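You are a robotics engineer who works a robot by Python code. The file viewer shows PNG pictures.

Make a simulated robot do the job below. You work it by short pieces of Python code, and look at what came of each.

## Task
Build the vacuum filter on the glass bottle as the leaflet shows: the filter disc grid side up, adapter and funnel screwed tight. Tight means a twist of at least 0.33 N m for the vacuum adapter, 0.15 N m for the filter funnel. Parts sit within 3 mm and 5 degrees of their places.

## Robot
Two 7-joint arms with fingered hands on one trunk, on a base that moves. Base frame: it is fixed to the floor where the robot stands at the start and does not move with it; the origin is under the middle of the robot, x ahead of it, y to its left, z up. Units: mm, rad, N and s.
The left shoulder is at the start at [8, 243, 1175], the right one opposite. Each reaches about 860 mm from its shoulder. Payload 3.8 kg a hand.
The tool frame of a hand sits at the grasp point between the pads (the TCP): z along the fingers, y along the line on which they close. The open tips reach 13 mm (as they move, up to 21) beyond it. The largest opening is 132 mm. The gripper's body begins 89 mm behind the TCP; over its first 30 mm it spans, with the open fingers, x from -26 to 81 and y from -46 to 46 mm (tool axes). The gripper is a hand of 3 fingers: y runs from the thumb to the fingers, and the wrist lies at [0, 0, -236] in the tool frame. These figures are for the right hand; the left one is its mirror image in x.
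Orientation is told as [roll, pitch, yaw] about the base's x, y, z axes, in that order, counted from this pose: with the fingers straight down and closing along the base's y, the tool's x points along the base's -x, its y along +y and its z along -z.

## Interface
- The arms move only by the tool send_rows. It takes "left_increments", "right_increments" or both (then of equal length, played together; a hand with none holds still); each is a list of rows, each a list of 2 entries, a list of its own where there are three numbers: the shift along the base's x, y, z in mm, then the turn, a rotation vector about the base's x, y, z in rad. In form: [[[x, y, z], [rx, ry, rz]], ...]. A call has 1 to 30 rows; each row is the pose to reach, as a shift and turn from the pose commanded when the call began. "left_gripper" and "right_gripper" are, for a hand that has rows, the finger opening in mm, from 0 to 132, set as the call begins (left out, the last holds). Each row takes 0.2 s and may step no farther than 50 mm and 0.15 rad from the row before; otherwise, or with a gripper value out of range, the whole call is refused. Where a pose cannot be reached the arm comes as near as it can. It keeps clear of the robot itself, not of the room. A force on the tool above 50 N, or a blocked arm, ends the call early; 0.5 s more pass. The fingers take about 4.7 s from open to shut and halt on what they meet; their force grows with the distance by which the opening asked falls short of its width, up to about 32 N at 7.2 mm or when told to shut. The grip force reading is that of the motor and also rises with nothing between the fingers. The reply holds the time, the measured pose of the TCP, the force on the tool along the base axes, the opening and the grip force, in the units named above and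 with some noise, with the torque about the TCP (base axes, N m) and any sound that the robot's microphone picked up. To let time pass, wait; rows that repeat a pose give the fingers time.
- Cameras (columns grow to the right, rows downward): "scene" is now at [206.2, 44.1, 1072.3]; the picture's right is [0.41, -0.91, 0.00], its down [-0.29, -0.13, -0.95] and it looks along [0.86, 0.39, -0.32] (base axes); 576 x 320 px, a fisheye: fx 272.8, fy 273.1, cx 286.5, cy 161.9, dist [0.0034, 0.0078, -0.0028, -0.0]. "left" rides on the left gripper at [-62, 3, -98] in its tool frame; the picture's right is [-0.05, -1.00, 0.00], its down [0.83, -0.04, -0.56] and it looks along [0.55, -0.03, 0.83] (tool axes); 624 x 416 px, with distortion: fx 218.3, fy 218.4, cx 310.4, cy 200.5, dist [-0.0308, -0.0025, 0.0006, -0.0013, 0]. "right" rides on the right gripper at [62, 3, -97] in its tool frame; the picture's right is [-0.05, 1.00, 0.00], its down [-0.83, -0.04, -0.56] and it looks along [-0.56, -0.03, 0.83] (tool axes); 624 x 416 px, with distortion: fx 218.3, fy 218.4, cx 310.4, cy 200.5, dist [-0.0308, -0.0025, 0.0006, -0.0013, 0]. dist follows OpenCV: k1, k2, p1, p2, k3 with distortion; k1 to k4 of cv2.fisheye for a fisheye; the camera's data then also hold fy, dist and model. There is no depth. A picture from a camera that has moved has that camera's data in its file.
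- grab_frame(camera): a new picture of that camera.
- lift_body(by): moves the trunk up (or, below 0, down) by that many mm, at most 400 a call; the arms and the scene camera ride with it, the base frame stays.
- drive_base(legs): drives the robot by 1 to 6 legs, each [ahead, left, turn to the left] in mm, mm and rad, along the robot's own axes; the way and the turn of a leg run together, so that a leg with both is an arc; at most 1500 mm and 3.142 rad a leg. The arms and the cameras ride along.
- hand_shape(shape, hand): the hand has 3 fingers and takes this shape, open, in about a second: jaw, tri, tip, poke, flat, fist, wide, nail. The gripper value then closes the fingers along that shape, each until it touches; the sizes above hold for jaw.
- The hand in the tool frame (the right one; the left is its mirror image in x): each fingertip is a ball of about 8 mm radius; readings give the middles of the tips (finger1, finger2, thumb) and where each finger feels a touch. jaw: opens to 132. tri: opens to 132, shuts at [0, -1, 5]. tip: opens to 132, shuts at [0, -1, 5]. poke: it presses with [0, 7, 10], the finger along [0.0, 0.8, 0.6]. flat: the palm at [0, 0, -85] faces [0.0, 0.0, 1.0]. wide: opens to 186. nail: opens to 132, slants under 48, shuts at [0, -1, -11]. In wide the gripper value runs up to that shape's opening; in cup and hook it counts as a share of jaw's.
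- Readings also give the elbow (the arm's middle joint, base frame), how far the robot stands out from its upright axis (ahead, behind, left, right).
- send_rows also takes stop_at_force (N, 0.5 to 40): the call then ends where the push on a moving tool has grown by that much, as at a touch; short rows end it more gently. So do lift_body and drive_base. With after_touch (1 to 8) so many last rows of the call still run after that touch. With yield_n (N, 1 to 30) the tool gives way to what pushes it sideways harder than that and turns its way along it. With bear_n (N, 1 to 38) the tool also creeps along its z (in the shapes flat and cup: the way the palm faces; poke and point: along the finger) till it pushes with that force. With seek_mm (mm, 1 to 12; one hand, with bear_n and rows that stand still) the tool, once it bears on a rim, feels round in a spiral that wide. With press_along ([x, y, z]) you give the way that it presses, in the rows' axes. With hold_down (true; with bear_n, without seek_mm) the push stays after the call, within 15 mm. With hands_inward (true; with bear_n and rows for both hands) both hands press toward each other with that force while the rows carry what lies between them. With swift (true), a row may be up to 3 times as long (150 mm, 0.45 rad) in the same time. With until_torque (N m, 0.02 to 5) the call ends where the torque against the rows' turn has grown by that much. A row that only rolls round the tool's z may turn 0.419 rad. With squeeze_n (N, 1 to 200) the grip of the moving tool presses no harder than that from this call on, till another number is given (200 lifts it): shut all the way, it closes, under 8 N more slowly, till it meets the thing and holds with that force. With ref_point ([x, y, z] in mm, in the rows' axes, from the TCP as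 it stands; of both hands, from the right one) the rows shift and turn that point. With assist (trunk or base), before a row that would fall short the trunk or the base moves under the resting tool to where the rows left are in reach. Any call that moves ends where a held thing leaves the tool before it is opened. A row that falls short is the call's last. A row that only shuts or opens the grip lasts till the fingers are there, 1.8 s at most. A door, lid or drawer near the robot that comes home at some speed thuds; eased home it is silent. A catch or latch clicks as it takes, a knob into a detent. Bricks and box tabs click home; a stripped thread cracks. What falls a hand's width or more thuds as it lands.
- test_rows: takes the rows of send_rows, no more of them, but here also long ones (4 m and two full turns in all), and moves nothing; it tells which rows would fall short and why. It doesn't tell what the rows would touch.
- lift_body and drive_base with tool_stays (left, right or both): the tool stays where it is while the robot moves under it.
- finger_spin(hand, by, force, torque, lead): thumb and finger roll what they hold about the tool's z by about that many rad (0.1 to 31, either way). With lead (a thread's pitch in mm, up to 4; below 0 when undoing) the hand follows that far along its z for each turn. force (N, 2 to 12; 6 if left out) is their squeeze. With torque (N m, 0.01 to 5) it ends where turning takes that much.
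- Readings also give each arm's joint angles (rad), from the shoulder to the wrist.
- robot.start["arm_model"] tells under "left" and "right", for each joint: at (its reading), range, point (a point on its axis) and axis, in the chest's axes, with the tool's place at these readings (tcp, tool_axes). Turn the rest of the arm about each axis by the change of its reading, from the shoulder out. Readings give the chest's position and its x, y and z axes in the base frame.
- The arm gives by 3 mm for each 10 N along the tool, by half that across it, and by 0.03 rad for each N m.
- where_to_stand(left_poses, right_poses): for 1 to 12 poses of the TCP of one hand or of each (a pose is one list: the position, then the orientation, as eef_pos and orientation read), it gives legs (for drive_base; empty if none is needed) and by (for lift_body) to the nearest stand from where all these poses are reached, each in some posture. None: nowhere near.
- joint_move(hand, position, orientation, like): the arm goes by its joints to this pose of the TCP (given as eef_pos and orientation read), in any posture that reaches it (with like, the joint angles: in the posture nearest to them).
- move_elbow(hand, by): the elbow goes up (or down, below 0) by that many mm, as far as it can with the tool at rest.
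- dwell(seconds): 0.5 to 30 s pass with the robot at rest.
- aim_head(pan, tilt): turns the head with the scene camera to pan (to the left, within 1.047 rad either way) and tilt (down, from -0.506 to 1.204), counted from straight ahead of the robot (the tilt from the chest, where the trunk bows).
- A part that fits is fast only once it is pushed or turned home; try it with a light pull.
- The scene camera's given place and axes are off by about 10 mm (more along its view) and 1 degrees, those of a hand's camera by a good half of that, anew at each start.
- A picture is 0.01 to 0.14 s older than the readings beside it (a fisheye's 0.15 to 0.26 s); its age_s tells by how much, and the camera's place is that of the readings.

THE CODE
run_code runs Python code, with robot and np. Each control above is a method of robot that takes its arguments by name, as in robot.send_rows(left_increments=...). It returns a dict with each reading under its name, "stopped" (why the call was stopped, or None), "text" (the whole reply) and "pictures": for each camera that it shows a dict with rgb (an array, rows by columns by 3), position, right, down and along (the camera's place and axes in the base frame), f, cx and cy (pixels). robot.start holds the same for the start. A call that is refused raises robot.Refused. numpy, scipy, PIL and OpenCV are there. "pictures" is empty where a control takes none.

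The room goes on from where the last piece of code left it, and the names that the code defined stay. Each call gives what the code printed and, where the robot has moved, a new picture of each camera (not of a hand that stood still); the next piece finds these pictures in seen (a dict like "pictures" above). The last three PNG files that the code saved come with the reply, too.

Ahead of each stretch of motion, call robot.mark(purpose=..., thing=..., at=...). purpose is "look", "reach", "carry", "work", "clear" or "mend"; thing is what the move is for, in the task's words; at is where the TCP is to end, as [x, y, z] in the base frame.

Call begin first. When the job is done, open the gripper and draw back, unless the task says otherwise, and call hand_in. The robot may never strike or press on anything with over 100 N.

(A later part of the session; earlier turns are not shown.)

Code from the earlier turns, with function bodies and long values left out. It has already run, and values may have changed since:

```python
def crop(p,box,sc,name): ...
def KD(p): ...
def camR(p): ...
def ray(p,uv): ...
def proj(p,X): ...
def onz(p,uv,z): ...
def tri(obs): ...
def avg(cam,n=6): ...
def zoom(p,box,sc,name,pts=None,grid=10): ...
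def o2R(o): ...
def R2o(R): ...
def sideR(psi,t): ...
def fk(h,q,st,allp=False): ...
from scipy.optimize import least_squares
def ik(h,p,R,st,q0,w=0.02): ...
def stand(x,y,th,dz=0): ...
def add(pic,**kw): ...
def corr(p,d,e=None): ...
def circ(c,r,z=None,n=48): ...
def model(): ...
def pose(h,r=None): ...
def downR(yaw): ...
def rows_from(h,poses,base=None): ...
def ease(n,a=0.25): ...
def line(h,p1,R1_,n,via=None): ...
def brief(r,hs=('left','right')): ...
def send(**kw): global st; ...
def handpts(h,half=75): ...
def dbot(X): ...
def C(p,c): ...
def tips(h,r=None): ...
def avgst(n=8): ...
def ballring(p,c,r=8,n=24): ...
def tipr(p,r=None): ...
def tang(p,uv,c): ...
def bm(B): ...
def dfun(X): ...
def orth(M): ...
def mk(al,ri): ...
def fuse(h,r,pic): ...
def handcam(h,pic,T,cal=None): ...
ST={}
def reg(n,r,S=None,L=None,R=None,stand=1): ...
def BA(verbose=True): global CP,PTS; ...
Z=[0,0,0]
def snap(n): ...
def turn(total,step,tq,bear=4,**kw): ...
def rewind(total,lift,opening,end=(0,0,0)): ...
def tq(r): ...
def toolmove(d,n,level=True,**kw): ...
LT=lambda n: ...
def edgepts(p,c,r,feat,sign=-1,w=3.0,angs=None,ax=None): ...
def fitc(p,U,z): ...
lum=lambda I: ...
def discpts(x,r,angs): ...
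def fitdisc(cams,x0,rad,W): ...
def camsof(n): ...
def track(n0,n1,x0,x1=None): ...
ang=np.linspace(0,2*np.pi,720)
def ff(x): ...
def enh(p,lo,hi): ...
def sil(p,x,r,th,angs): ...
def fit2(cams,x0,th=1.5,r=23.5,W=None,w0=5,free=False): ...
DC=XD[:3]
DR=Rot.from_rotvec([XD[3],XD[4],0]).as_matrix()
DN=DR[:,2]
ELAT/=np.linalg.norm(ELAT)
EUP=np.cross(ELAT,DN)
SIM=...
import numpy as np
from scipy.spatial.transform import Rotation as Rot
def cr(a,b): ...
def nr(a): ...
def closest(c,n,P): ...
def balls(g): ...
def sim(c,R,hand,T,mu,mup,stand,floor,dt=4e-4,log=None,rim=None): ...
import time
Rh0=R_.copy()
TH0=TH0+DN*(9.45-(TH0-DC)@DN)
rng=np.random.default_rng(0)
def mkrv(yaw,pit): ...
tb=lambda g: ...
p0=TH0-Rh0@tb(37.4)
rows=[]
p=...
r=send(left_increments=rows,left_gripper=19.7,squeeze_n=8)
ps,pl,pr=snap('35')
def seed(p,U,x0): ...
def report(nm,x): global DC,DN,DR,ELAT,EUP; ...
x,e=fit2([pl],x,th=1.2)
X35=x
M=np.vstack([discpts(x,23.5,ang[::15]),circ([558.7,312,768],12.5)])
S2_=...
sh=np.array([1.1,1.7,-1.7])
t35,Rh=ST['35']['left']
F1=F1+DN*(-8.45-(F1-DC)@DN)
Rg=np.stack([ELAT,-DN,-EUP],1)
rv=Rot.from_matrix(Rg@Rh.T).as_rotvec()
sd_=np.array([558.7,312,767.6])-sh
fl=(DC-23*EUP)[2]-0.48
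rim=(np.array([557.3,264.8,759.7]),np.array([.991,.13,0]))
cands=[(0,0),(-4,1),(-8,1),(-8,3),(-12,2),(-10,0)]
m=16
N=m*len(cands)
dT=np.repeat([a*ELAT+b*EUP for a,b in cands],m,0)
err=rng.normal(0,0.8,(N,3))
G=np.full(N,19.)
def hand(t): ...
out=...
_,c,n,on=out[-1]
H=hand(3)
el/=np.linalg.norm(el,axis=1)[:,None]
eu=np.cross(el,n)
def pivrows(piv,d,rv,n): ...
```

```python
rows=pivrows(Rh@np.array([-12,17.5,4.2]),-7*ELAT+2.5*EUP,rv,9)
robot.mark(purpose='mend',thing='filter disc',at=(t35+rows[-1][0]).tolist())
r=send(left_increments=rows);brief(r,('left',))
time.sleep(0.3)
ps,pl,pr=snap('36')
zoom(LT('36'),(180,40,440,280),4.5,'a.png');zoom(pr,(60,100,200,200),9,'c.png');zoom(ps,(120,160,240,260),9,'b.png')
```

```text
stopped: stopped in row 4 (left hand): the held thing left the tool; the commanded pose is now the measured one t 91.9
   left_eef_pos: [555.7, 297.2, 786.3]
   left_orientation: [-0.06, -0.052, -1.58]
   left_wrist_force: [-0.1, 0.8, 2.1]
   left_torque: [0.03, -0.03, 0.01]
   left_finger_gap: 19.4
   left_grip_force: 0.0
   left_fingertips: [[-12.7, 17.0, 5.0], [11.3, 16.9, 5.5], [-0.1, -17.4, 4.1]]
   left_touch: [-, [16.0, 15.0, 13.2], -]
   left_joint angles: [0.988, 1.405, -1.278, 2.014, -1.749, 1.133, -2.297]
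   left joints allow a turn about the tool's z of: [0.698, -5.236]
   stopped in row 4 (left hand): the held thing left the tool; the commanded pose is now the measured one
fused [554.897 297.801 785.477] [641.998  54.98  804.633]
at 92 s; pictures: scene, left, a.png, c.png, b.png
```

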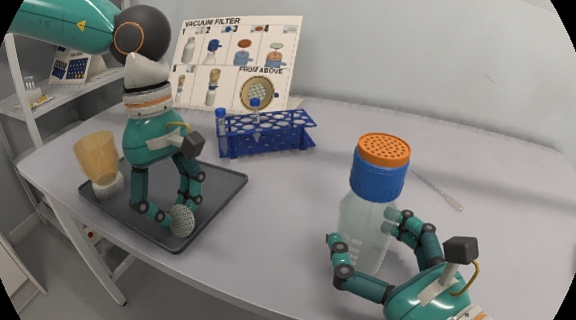

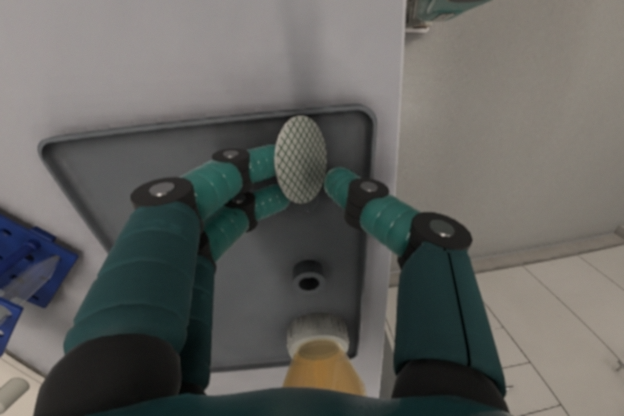

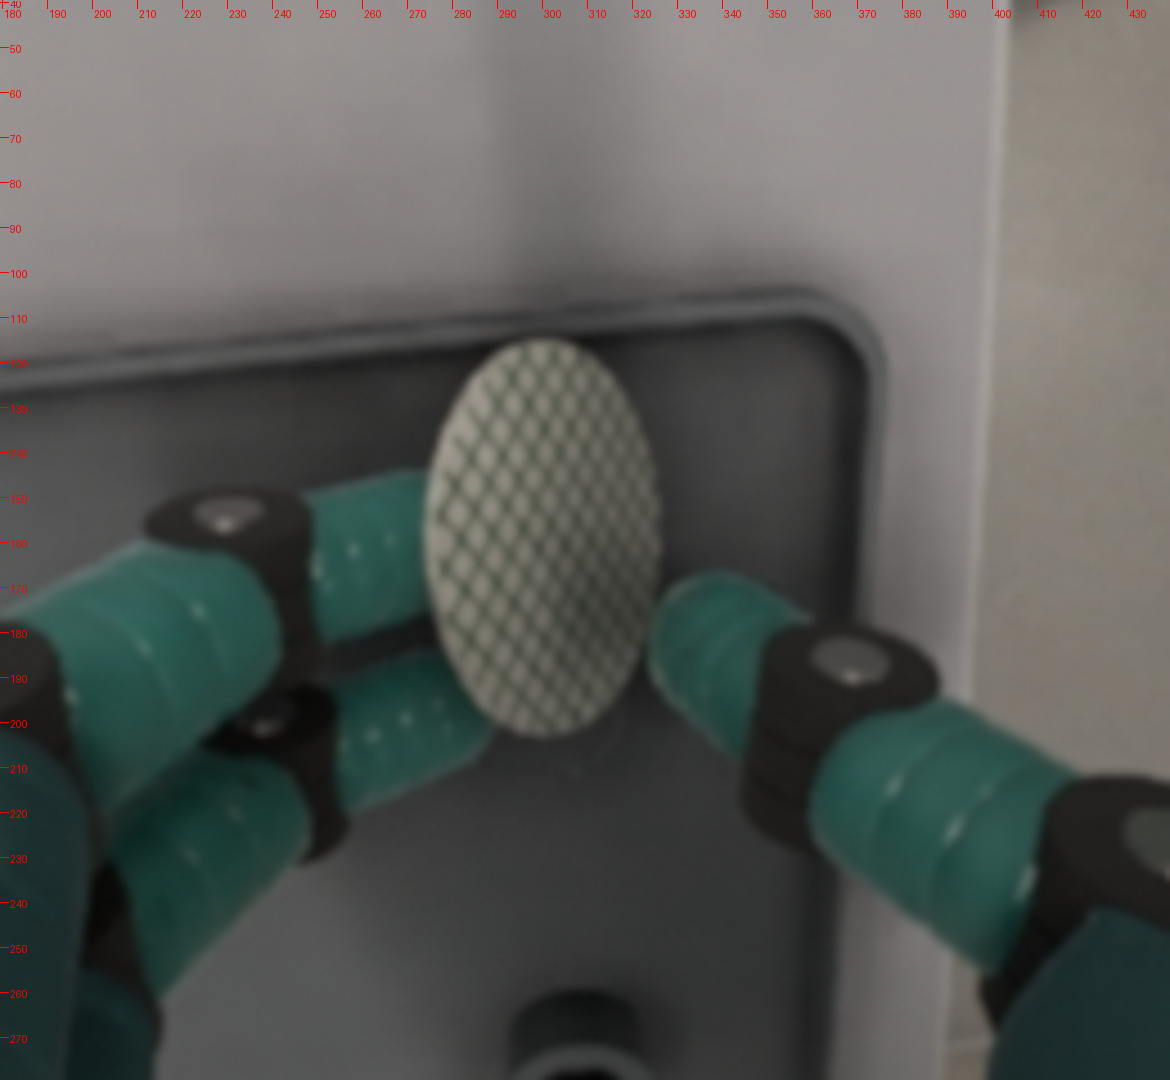

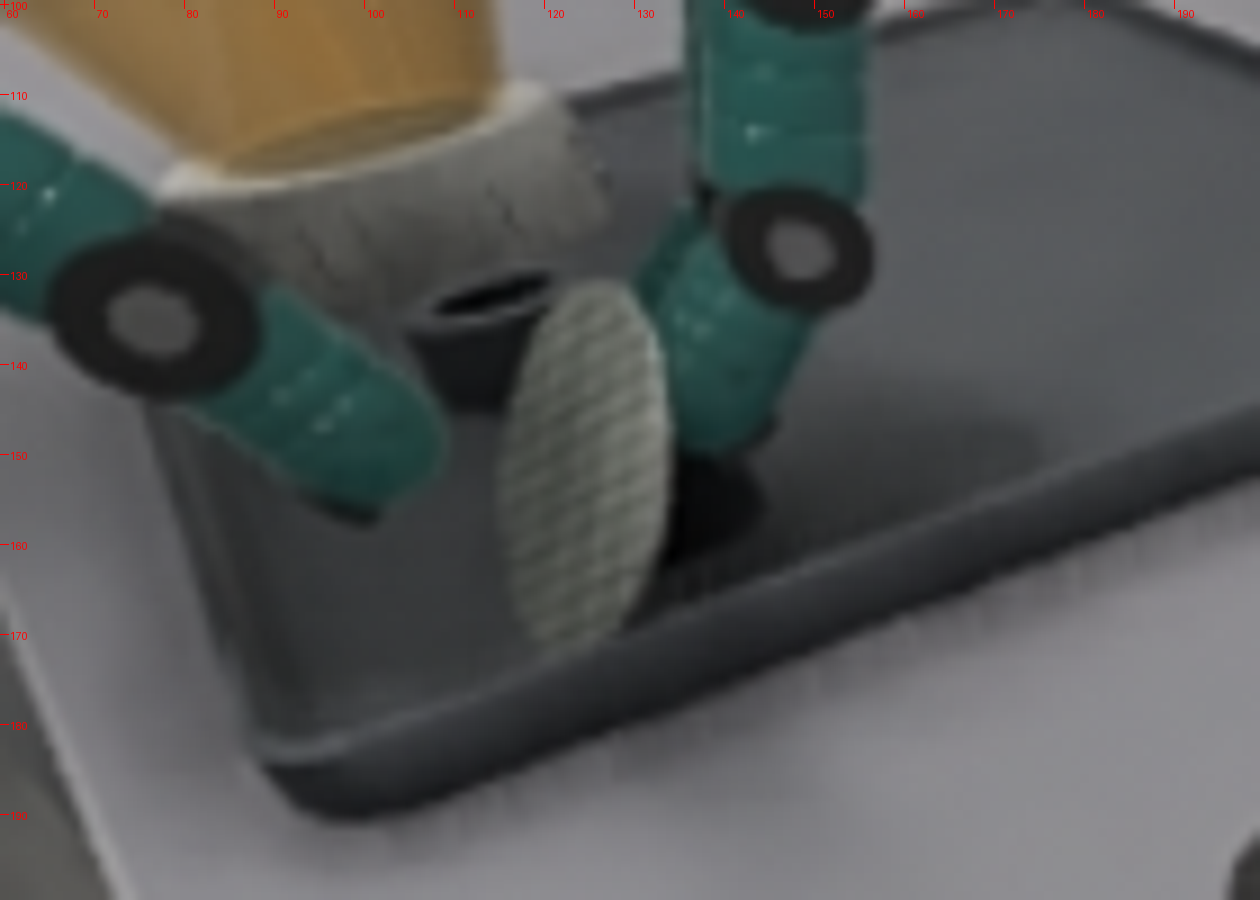

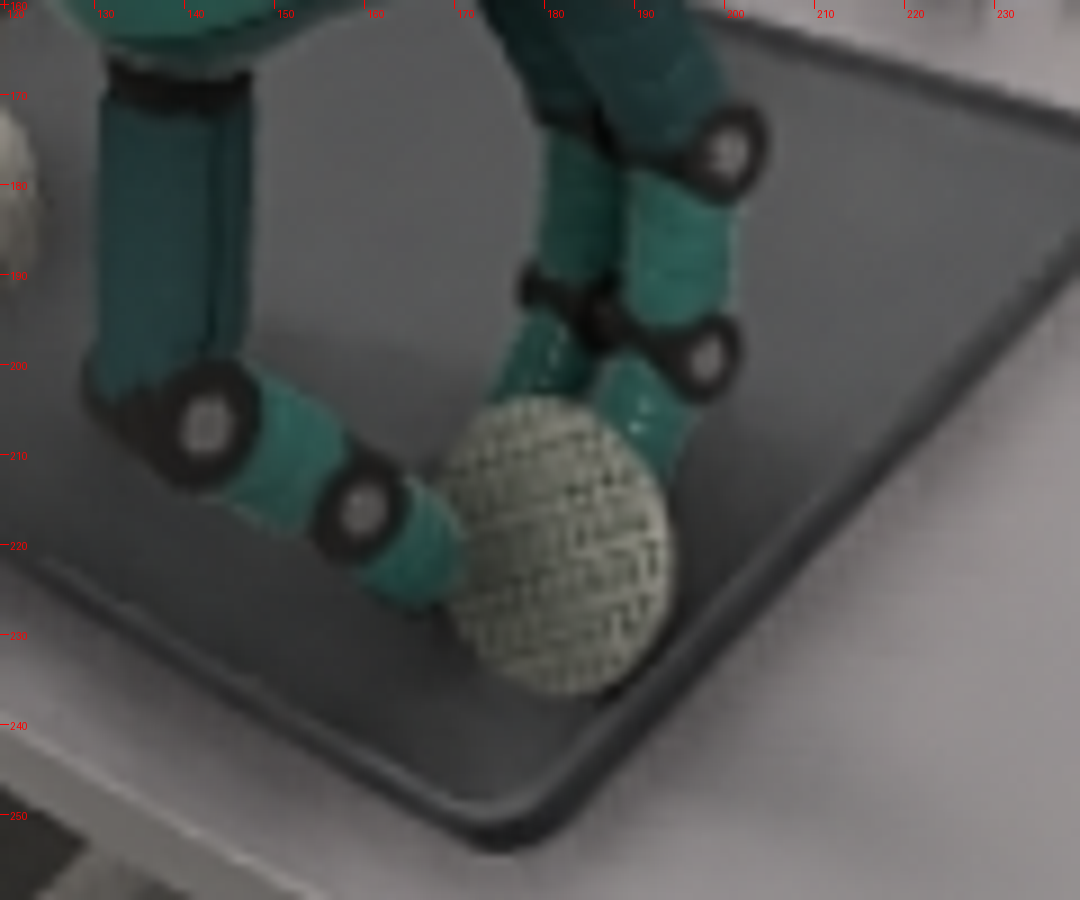

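```python
ps,pl,pr=snap('36')
x=seed(pl,[(300.5,114.5),(273.5,157),(300,203.3),(326.5,161),(281,128),(321,132),(281,190)],X35[:5])
x,e=fit2([pl],x,th=1.2);print(e);report('36',x);X36=x
print(fit2(camsof('36'),x,th=1.2))
t,R=ST['36']['left'];print(t+R@np.array([16,15,13.2]))
```

```text
fused [554.897 297.801 785.477] [641.998  54.98  804.633]
0.16200761870582367
c [555.954 287.958 774.335] tilt 55.00375171112737 az 15.840873515134406 low [542.988 284.279 755.084]
  tip [571.433 284.647 780.109] lat,up,n [-7.411 12.752 -8.147]
  tip [571.543 308.591 778.404] lat,up,n [ 15.594  15.164 -14.566]
  tip [537.28  297.724 782.444] lat,up,n [14.492 -2.133 17.184]
  stand 0.9460398148109674 [22.563 -7.079 -0.935]
(array([556.246, 289.478, 772.612,   0.254,  -0.907,   1.195]), np.float64(0.24496732493219628))
[569.225 312.926 770.604]
at 92 s; pictures: none, as the robot has not moved
```

```python
def facing(tilt,az):
    n=np.array([-np.sin(tilt)*np.cos(az),-np.sin(tilt)*np.sin(az),np.cos(tilt)]);el=np.cross(n,[0,0,1]);el/=np.linalg.norm(el);return np.stack([el,-n,-np.cross(el,n)],1)
t,Rh=ST['36']['left'];Rg=facing(np.radians(61),np.radians(17));rv=Rot.from_matrix(Rg@Rh.T).as_rotvec();print(rv)
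piv=Rh@np.array([-12,17.3,4.8]);rows=[]
for u,k in zip(np.arange(1,7)/6,[.45,.7,.85,1,1,1]):
    d=-5.5*ELAT*u+(2.0*EUP+2.8*DN)*k;rows.append([(piv+d-Rot.from_rotvec(rv*u).as_matrix()@piv).tolist(),(rv*u).tolist()])
r=send(left_increments=rows);brief(r,('left',))
time.sleep(0.3)
ps,pl,pr=snap('37')
zoom(LT('37'),(180,40,440,280),4.5,'a.png');zoom(pr,(60,100,200,200),9,'c.png');zoom(ps,(120,160,240,260),9,'b.png')
```

```text
[-0.015  0.45   0.29 ]
stopped: None t 93.7
   left_eef_pos: [556.2, 286.8, 797.6]
   left_orientation: [-0.505, -0.004, -1.272]
   left_wrist_force: [-0.2, 0.2, 0.3]
   left_torque: [0.02, -0.01, -0.01]
   left_finger_gap: 19.4
   left_grip_force: 0.1
   left_fingertips: [[-12.4, 18.4, 4.6], [11.7, 18.5, 5.5], [0.0, -19.3, 4.2]]
   left_joint angles: [1.079, 1.196, -1.274, 1.59, -1.325, 1.487, -2.295]
   left joints allow a turn about the tool's z of: [0.698, -5.411]
fused [556.08  287.156 796.493] [642.049  54.976 804.629]
at 94 s; pictures: scene, left, a.png, c.png, b.png
```

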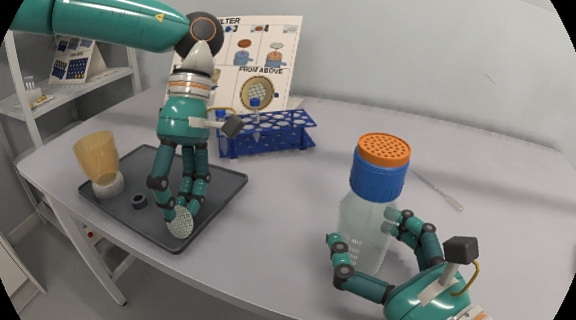

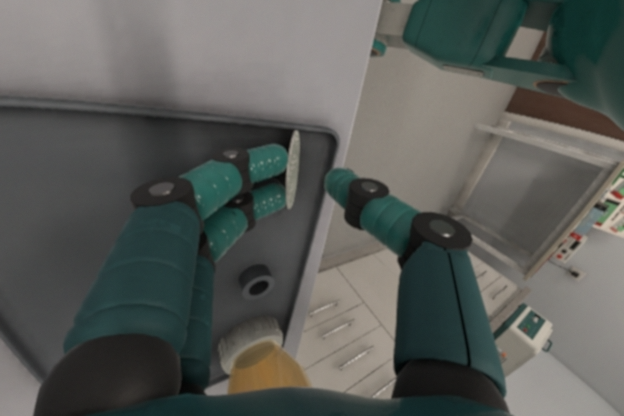

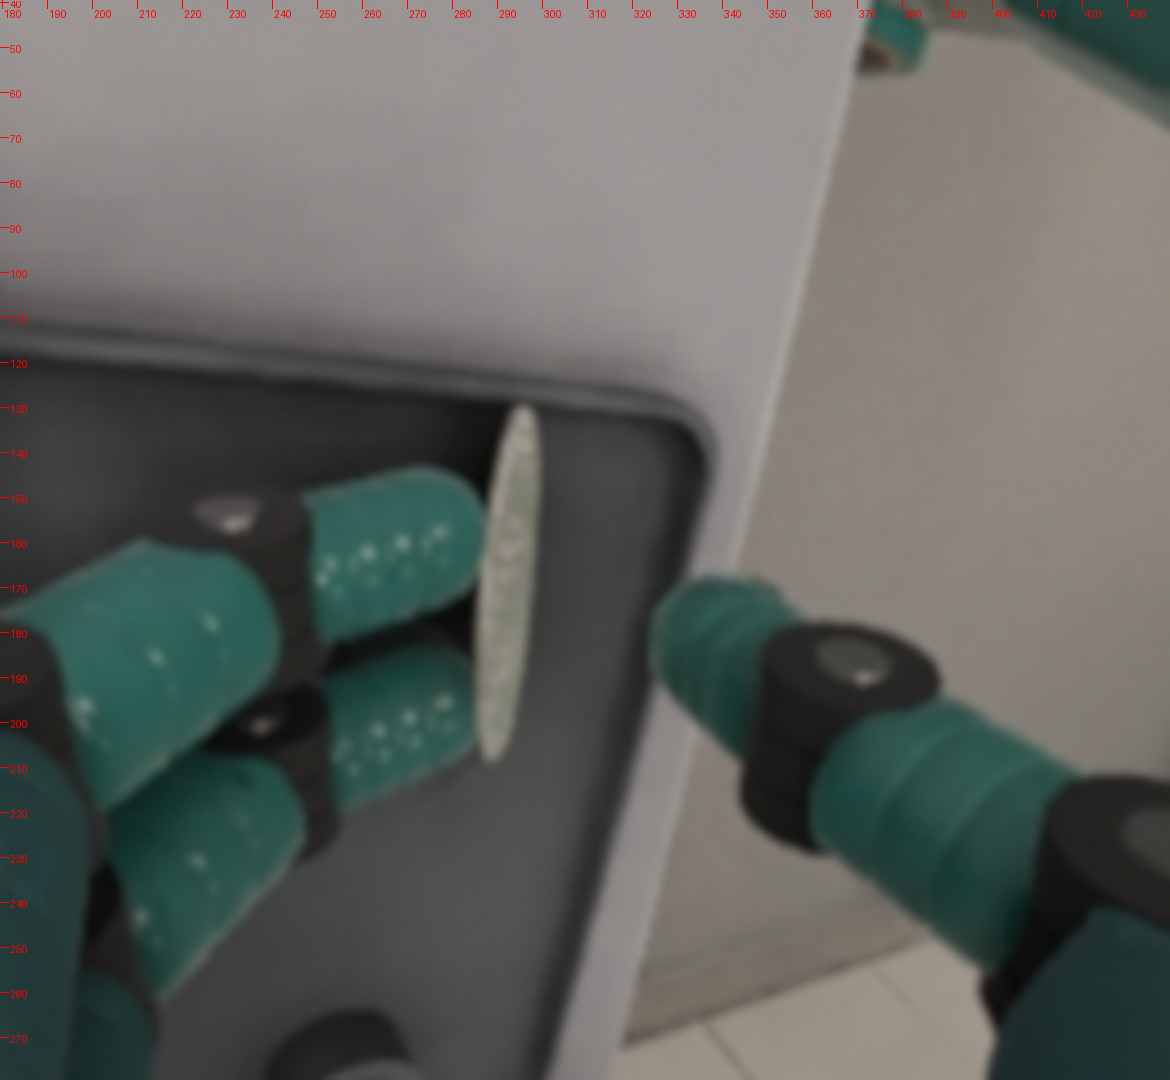

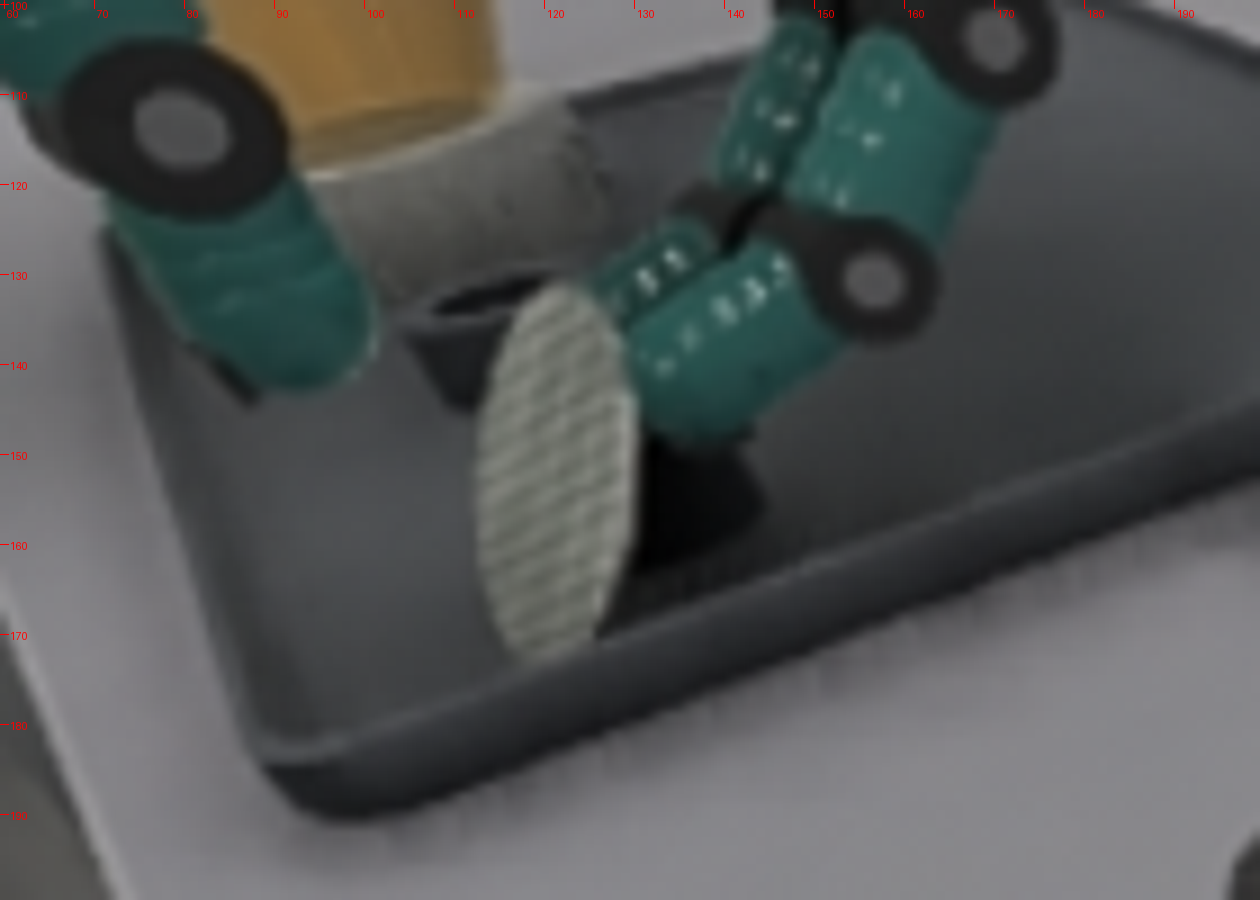

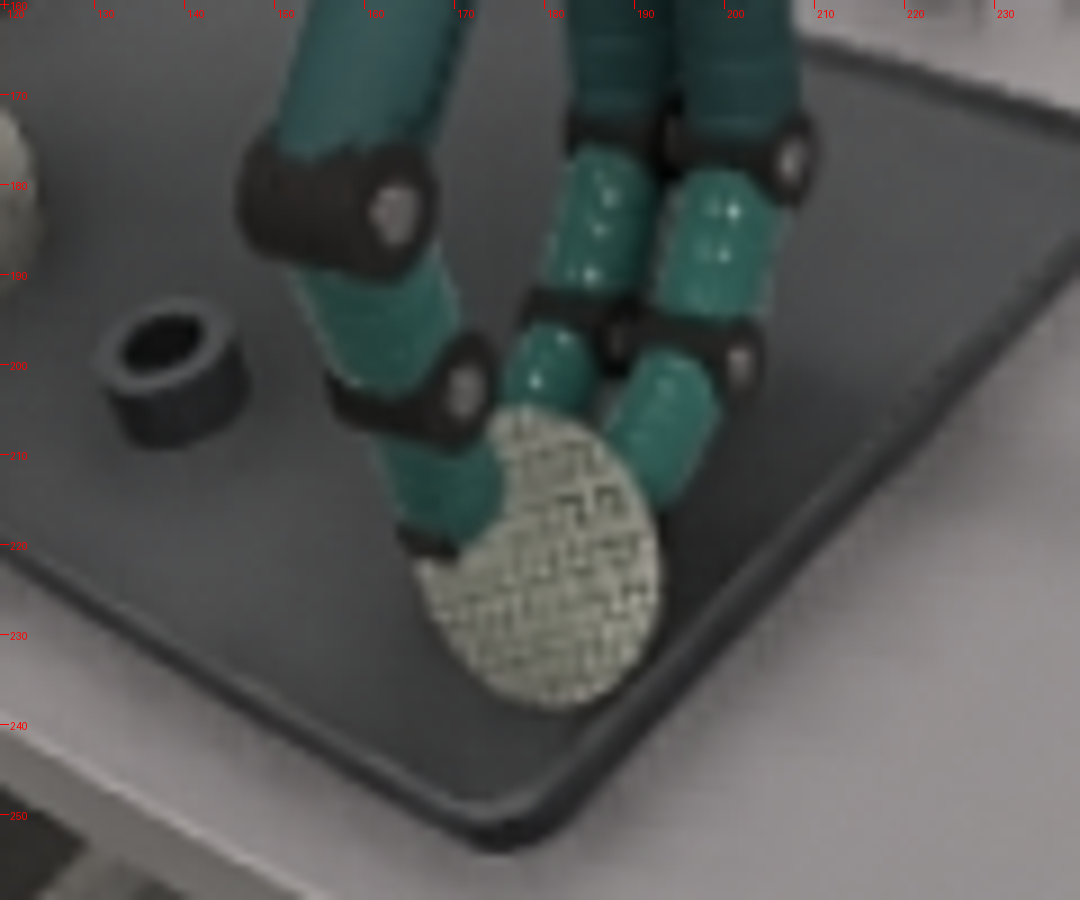

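```python
ps,pl,pr=snap('37')
x,e=fit2(camsof('37'),[552,286,773,0.28,-0.93],th=1.2);print(x,e)
t,R=ST['37']['left']
# tie hand position to the same frame using the left picture of the disc
angs=np.linspace(0,2*np.pi,3000);U=np.array([(296,129),(288.7,209),(299.7,145),(285,185),(297,175),(288,155)])
def ff(d):
    p=handcam('left',ST['37']['pics']['L'],(t+d,R));u=sil(p,x,23.5,1.2,angs)[0]
    return np.r_[np.min(np.linalg.norm(u[None]-U[:,None],axis=2),1),(d-[0.7,1.5,-1.5])*0.4]
f=least_squares(ff,[0.7,1.5,-1.5],diff_step=0.1);print(f.x,f.fun)
ST['37']['left']=(t+f.x,R);report('37',x);print('disc in tool',R.T@(x[:3]-t-f.x),R.T@DN)
q=camsof('37');T=ST['37']['lefttips']@R.T+t+f.x
zoom(q[1],(80,100,180,180),11,'c.png',np.vstack([discpts(x,23.5,ang[::15])]+[ballring(q[1],c,r_) for c,r_ in zip(T,[8,8,9])]))
zoom(q[0],(140,180,220,250),11,'b.png',np.vstack([discpts(x,23.5,ang[::15])]+[ballring(q[0],c,r_) for c,r_ in zip(T,[8,8,9])]))
```

```text
fused [556.08  287.156 796.493] [642.049  54.976 804.629]
[553.119 288.801 772.937   0.249  -0.933   1.191] 0.1665295546976372
[-0.267  1.473 -1.768] [ 0.308  0.355  0.18   0.276  0.635  0.221 -0.387 -0.011 -0.107]
c [553.119 288.801 772.937] tilt 55.328330731068206 az 14.915041856378531 low [540.201 285.36  753.61 ]
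  tip [572.714 280.8   781.82 ] lat,up,n [-12.775  16.906  -8.826]
  tip [565.319 303.738 780.915] lat,up,n [11.293 15.455 -8.319]
  tip [537.722 283.101 800.406] lat,up,n [-1.545 13.293 29.07 ]
  stand 1.8743101285970565 [20.962 -4.706 -1.874]
disc in tool [ 1.017  8.35  20.28 ] [ 0.029 -0.995 -0.099]
at 94 s; pictures: c.png, b.png
```

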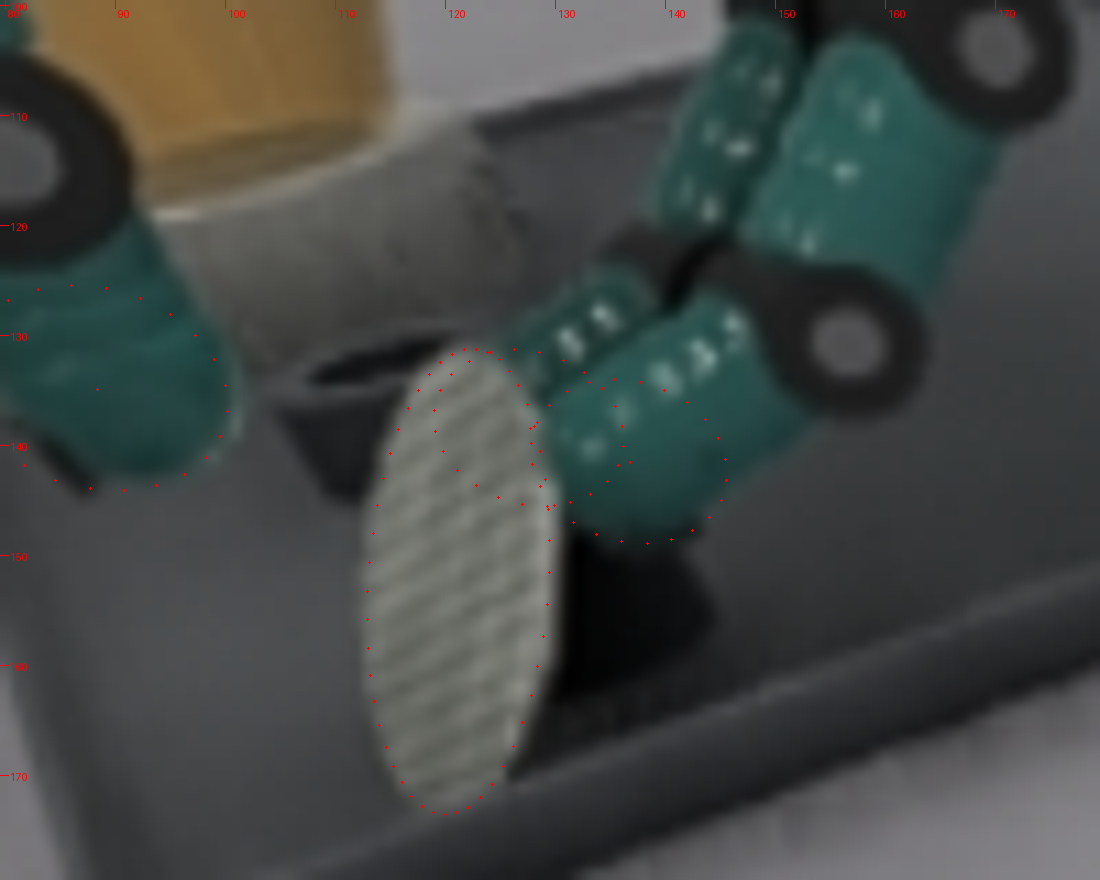

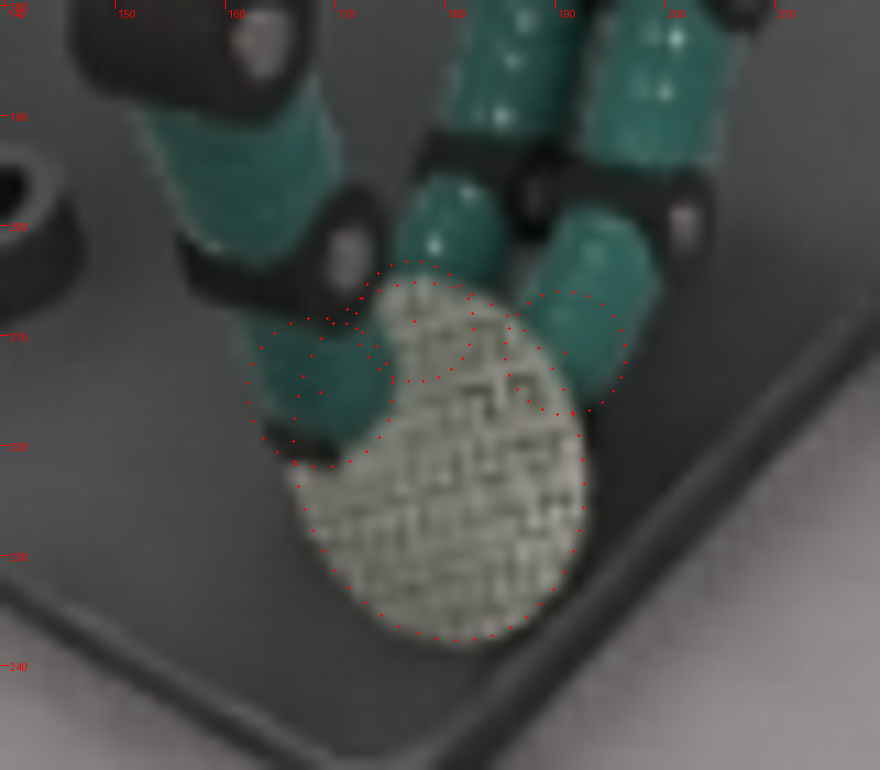

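```python
t,R=ST['37']['left'];hz=np.r_[DN[:2]/np.linalg.norm(DN[:2]),0]
w=R[:,1]*9.6+hz*2.5+[0,0,-1.3];print(w)
r=send(left_increments=[[(w*k).tolist(),Z] for k in (0.22,0.5,0.78,1,1)],left_gripper=0,squeeze_n=8);brief(r,('left',))
time.sleep(0.3)
ps,pl,pr=snap('38')
zoom(LT('38'),(180,40,440,280),4.5,'a.png');zoom(pr,(60,100,200,200),9,'c.png');zoom(ps,(120,160,240,260),9,'b.png')
```

```text
[ 5.617  1.804 -5.953]
stopped: None t 95.2
   left_eef_pos: [562.6, 289.5, 790.0]
   left_orientation: [-0.503, -0.004, -1.274]
   left_wrist_force: [-0.7, -0.1, -0.2]
   left_torque: [0.0, -0.03, 0.02]
   left_finger_gap: 0.2
   left_grip_force: 7.8
   left_fingertips: [[-12.4, 6.8, 5.5], [11.8, 5.0, 5.0], [0.2, -7.3, 2.9]]
   left_touch: [[-11.4, 1.3, 4.5], [10.6, -1.0, 5.3], [-0.1, -1.3, 2.9]]
   left_joint angles: [1.077, 1.176, -1.276, 1.55, -1.332, 1.487, -2.316]
   left joints allow a turn about the tool's z of: [0.698, -5.411]
fused [562.278 289.352 789.951] [641.947  54.966 804.617]
at 95 s; pictures: scene, left, a.png, c.png, b.png
```

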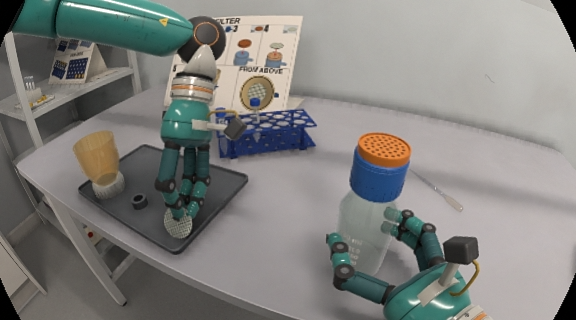

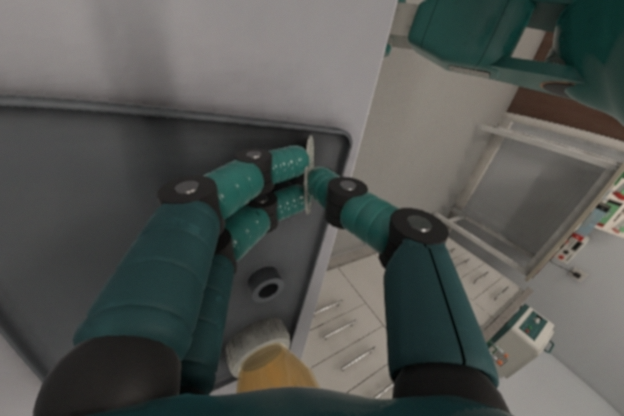

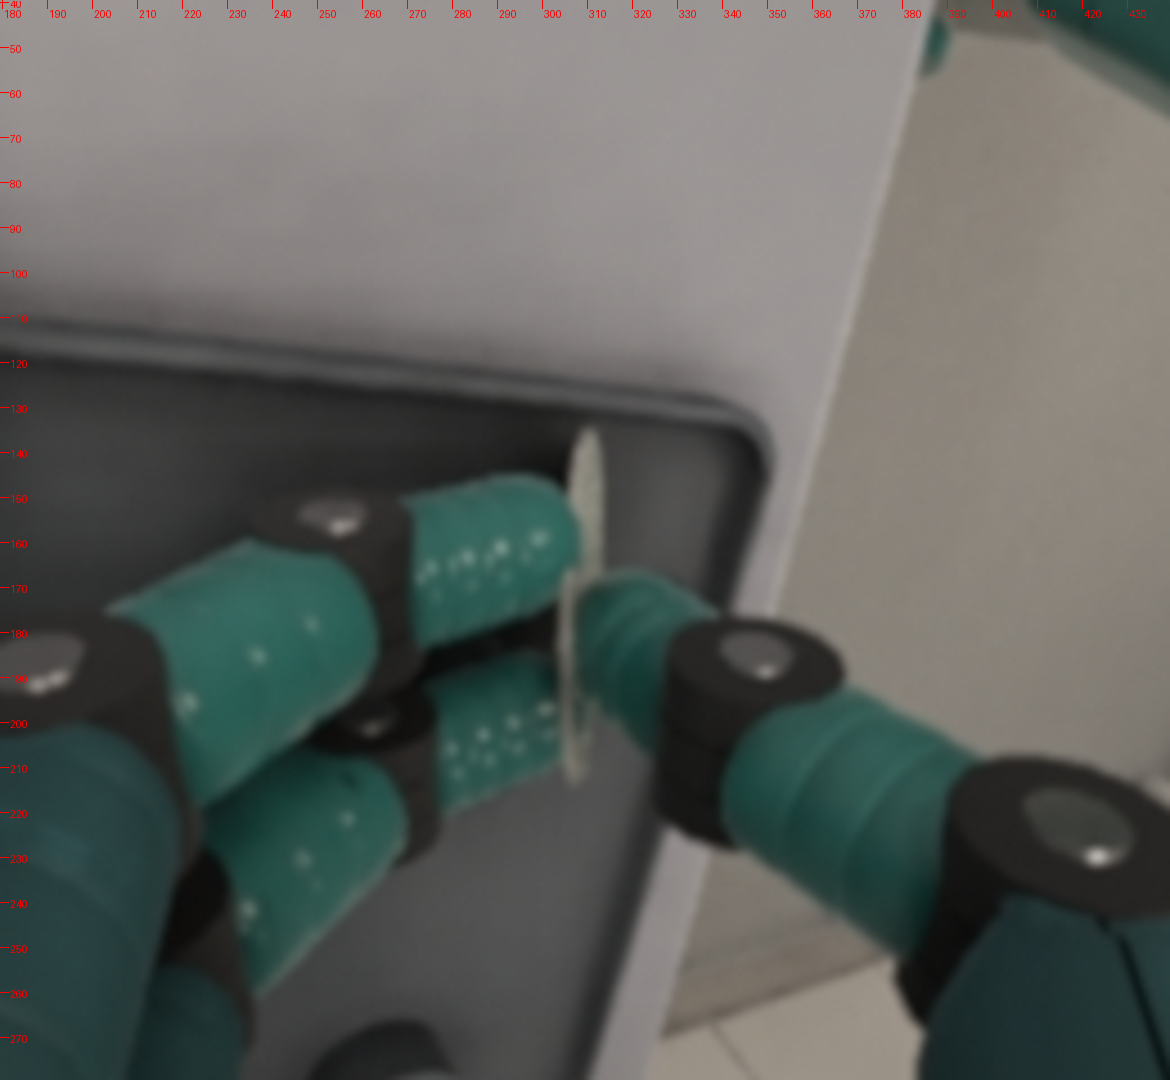

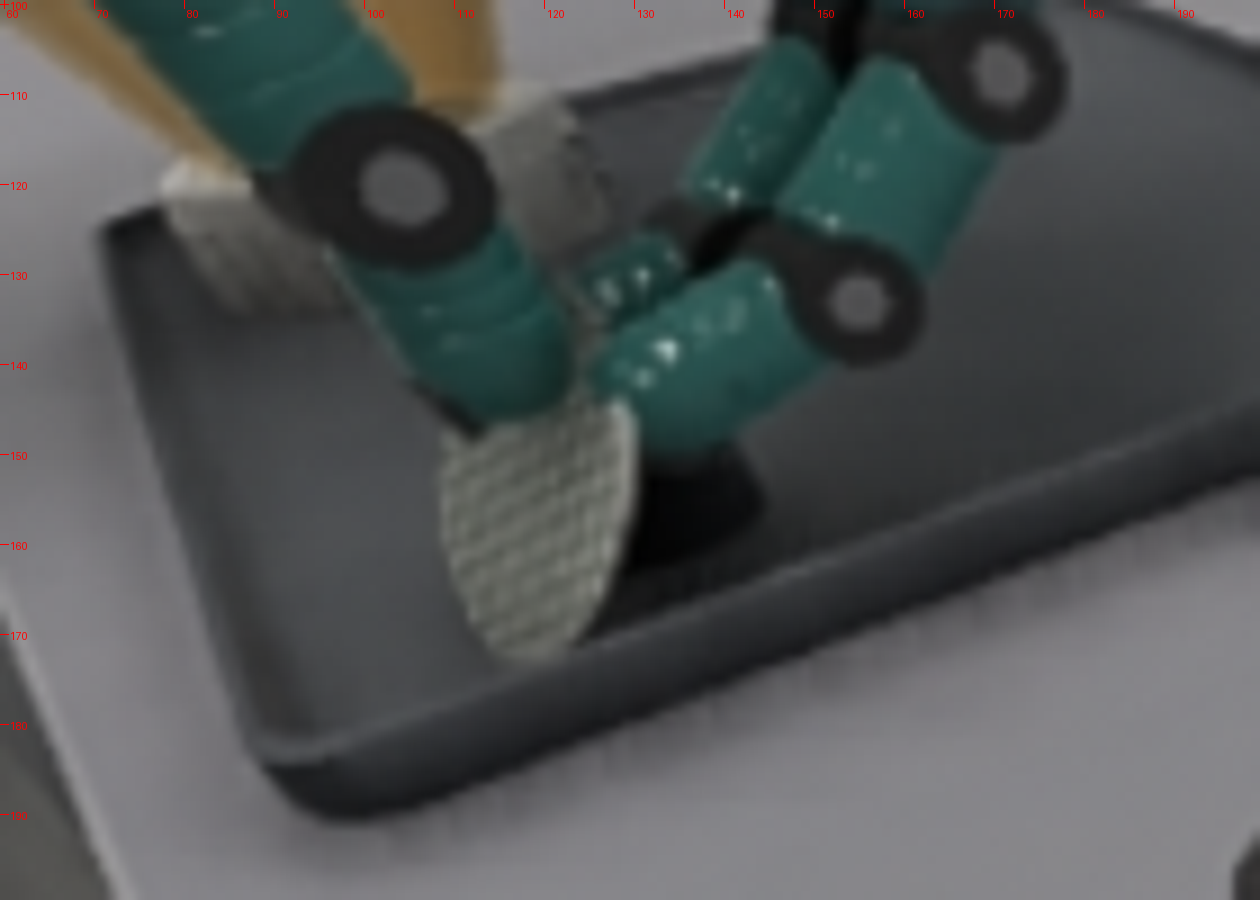

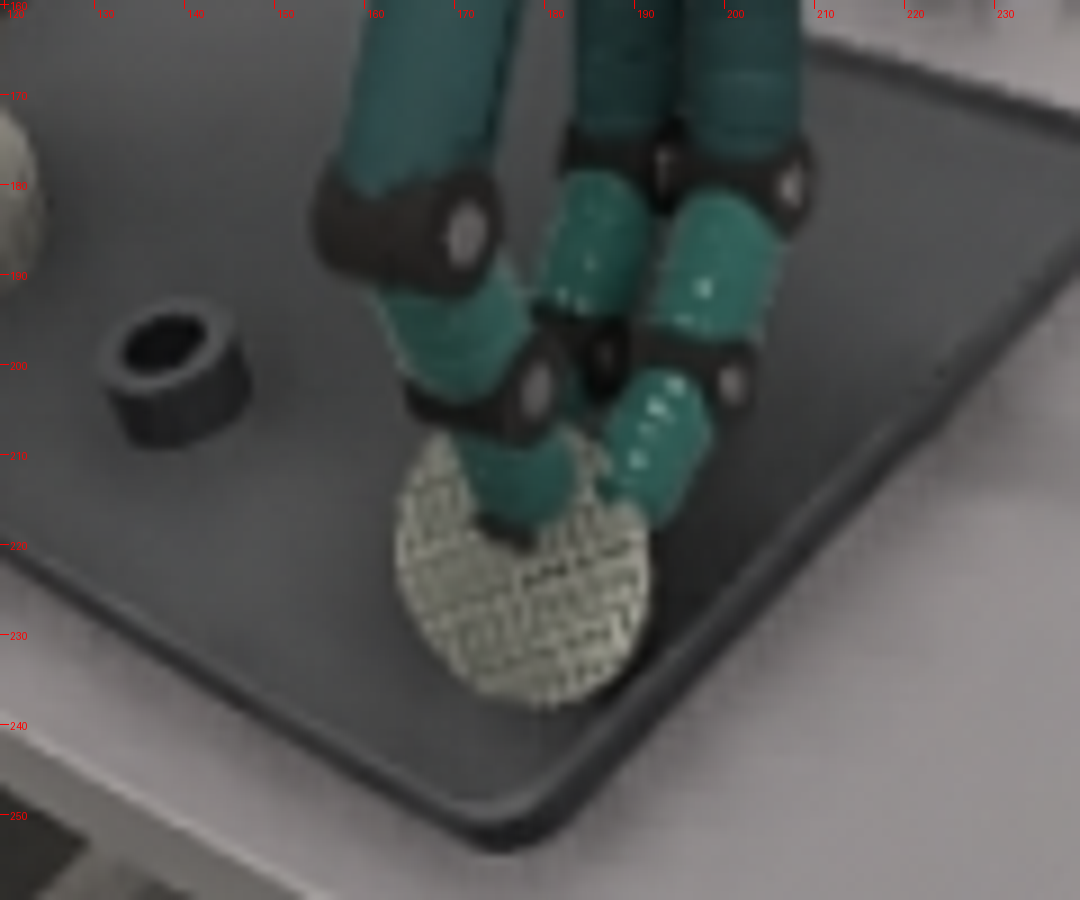

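```python
ps,pl,pr=snap('38')
def inhand(nm,x0,U=None,d0=[-0.2,1.4,-1.6]):
    x,e=fit2(camsof(nm),x0,th=1.2,w0=3);t,R=ST[nm]['left'];d=np.array(d0,float)
    if U is not None:
        U=np.array(U,float)
        def ff(d):
            p=handcam('left',ST[nm]['pics']['L'],(t+d,R));u=sil(p,x,23.5,1.2,angs)[0]
            return np.r_[np.min(np.linalg.norm(u[None]-U[:,None],axis=2),1),(d-d0)*0.6]
        f=least_squares(ff,d0,diff_step=0.1);d=f.x;print(d,f.fun)
    n=Rot.from_rotvec([x[3],x[4],0]).as_matrix()[:,2];print('world',x,e,'in tool',R.T@(x[:3]-t-d),R.T@n);return x,t+d
x,t=inhand('38',[550,290,773,0.25,-0.9],[(310.5,134.5),(307,214),(313.7,152),(303.5,185),(306,147)])
R=ST['38']['left'][1];q=camsof('38');T=ST['38']['lefttips']@R.T+t
zoom(q[1],(80,100,180,180),11,'c.png',np.vstack([discpts(x,23.5,ang[::15])]+[ballring(q[1],c,r_) for c,r_ in zip(T,[8,8,9])]))
zoom(q[0],(140,180,220,250),11,'b.png',np.vstack([discpts(x,23.5,ang[::15])]+[ballring(q[0],c,r_) for c,r_ in zip(T,[8,8,9])]))
zoom(LT('38'),(260,120,360,230),9,'a.png');X38=x
```

```text
fused [562.278 289.352 789.951] [641.947  54.966 804.617]
[-0.012  1.507 -1.322] [0.03  0.143 0.862 0.704 0.071 0.113 0.064 0.167]
world [551.46  290.676 773.352   0.33   -0.886   1.198] 0.3058413535397003 in tool [ 3.034 -1.742 18.384] [-0.051 -0.991 -0.122]
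at 95 s; pictures: c.png, b.png, a.png
```

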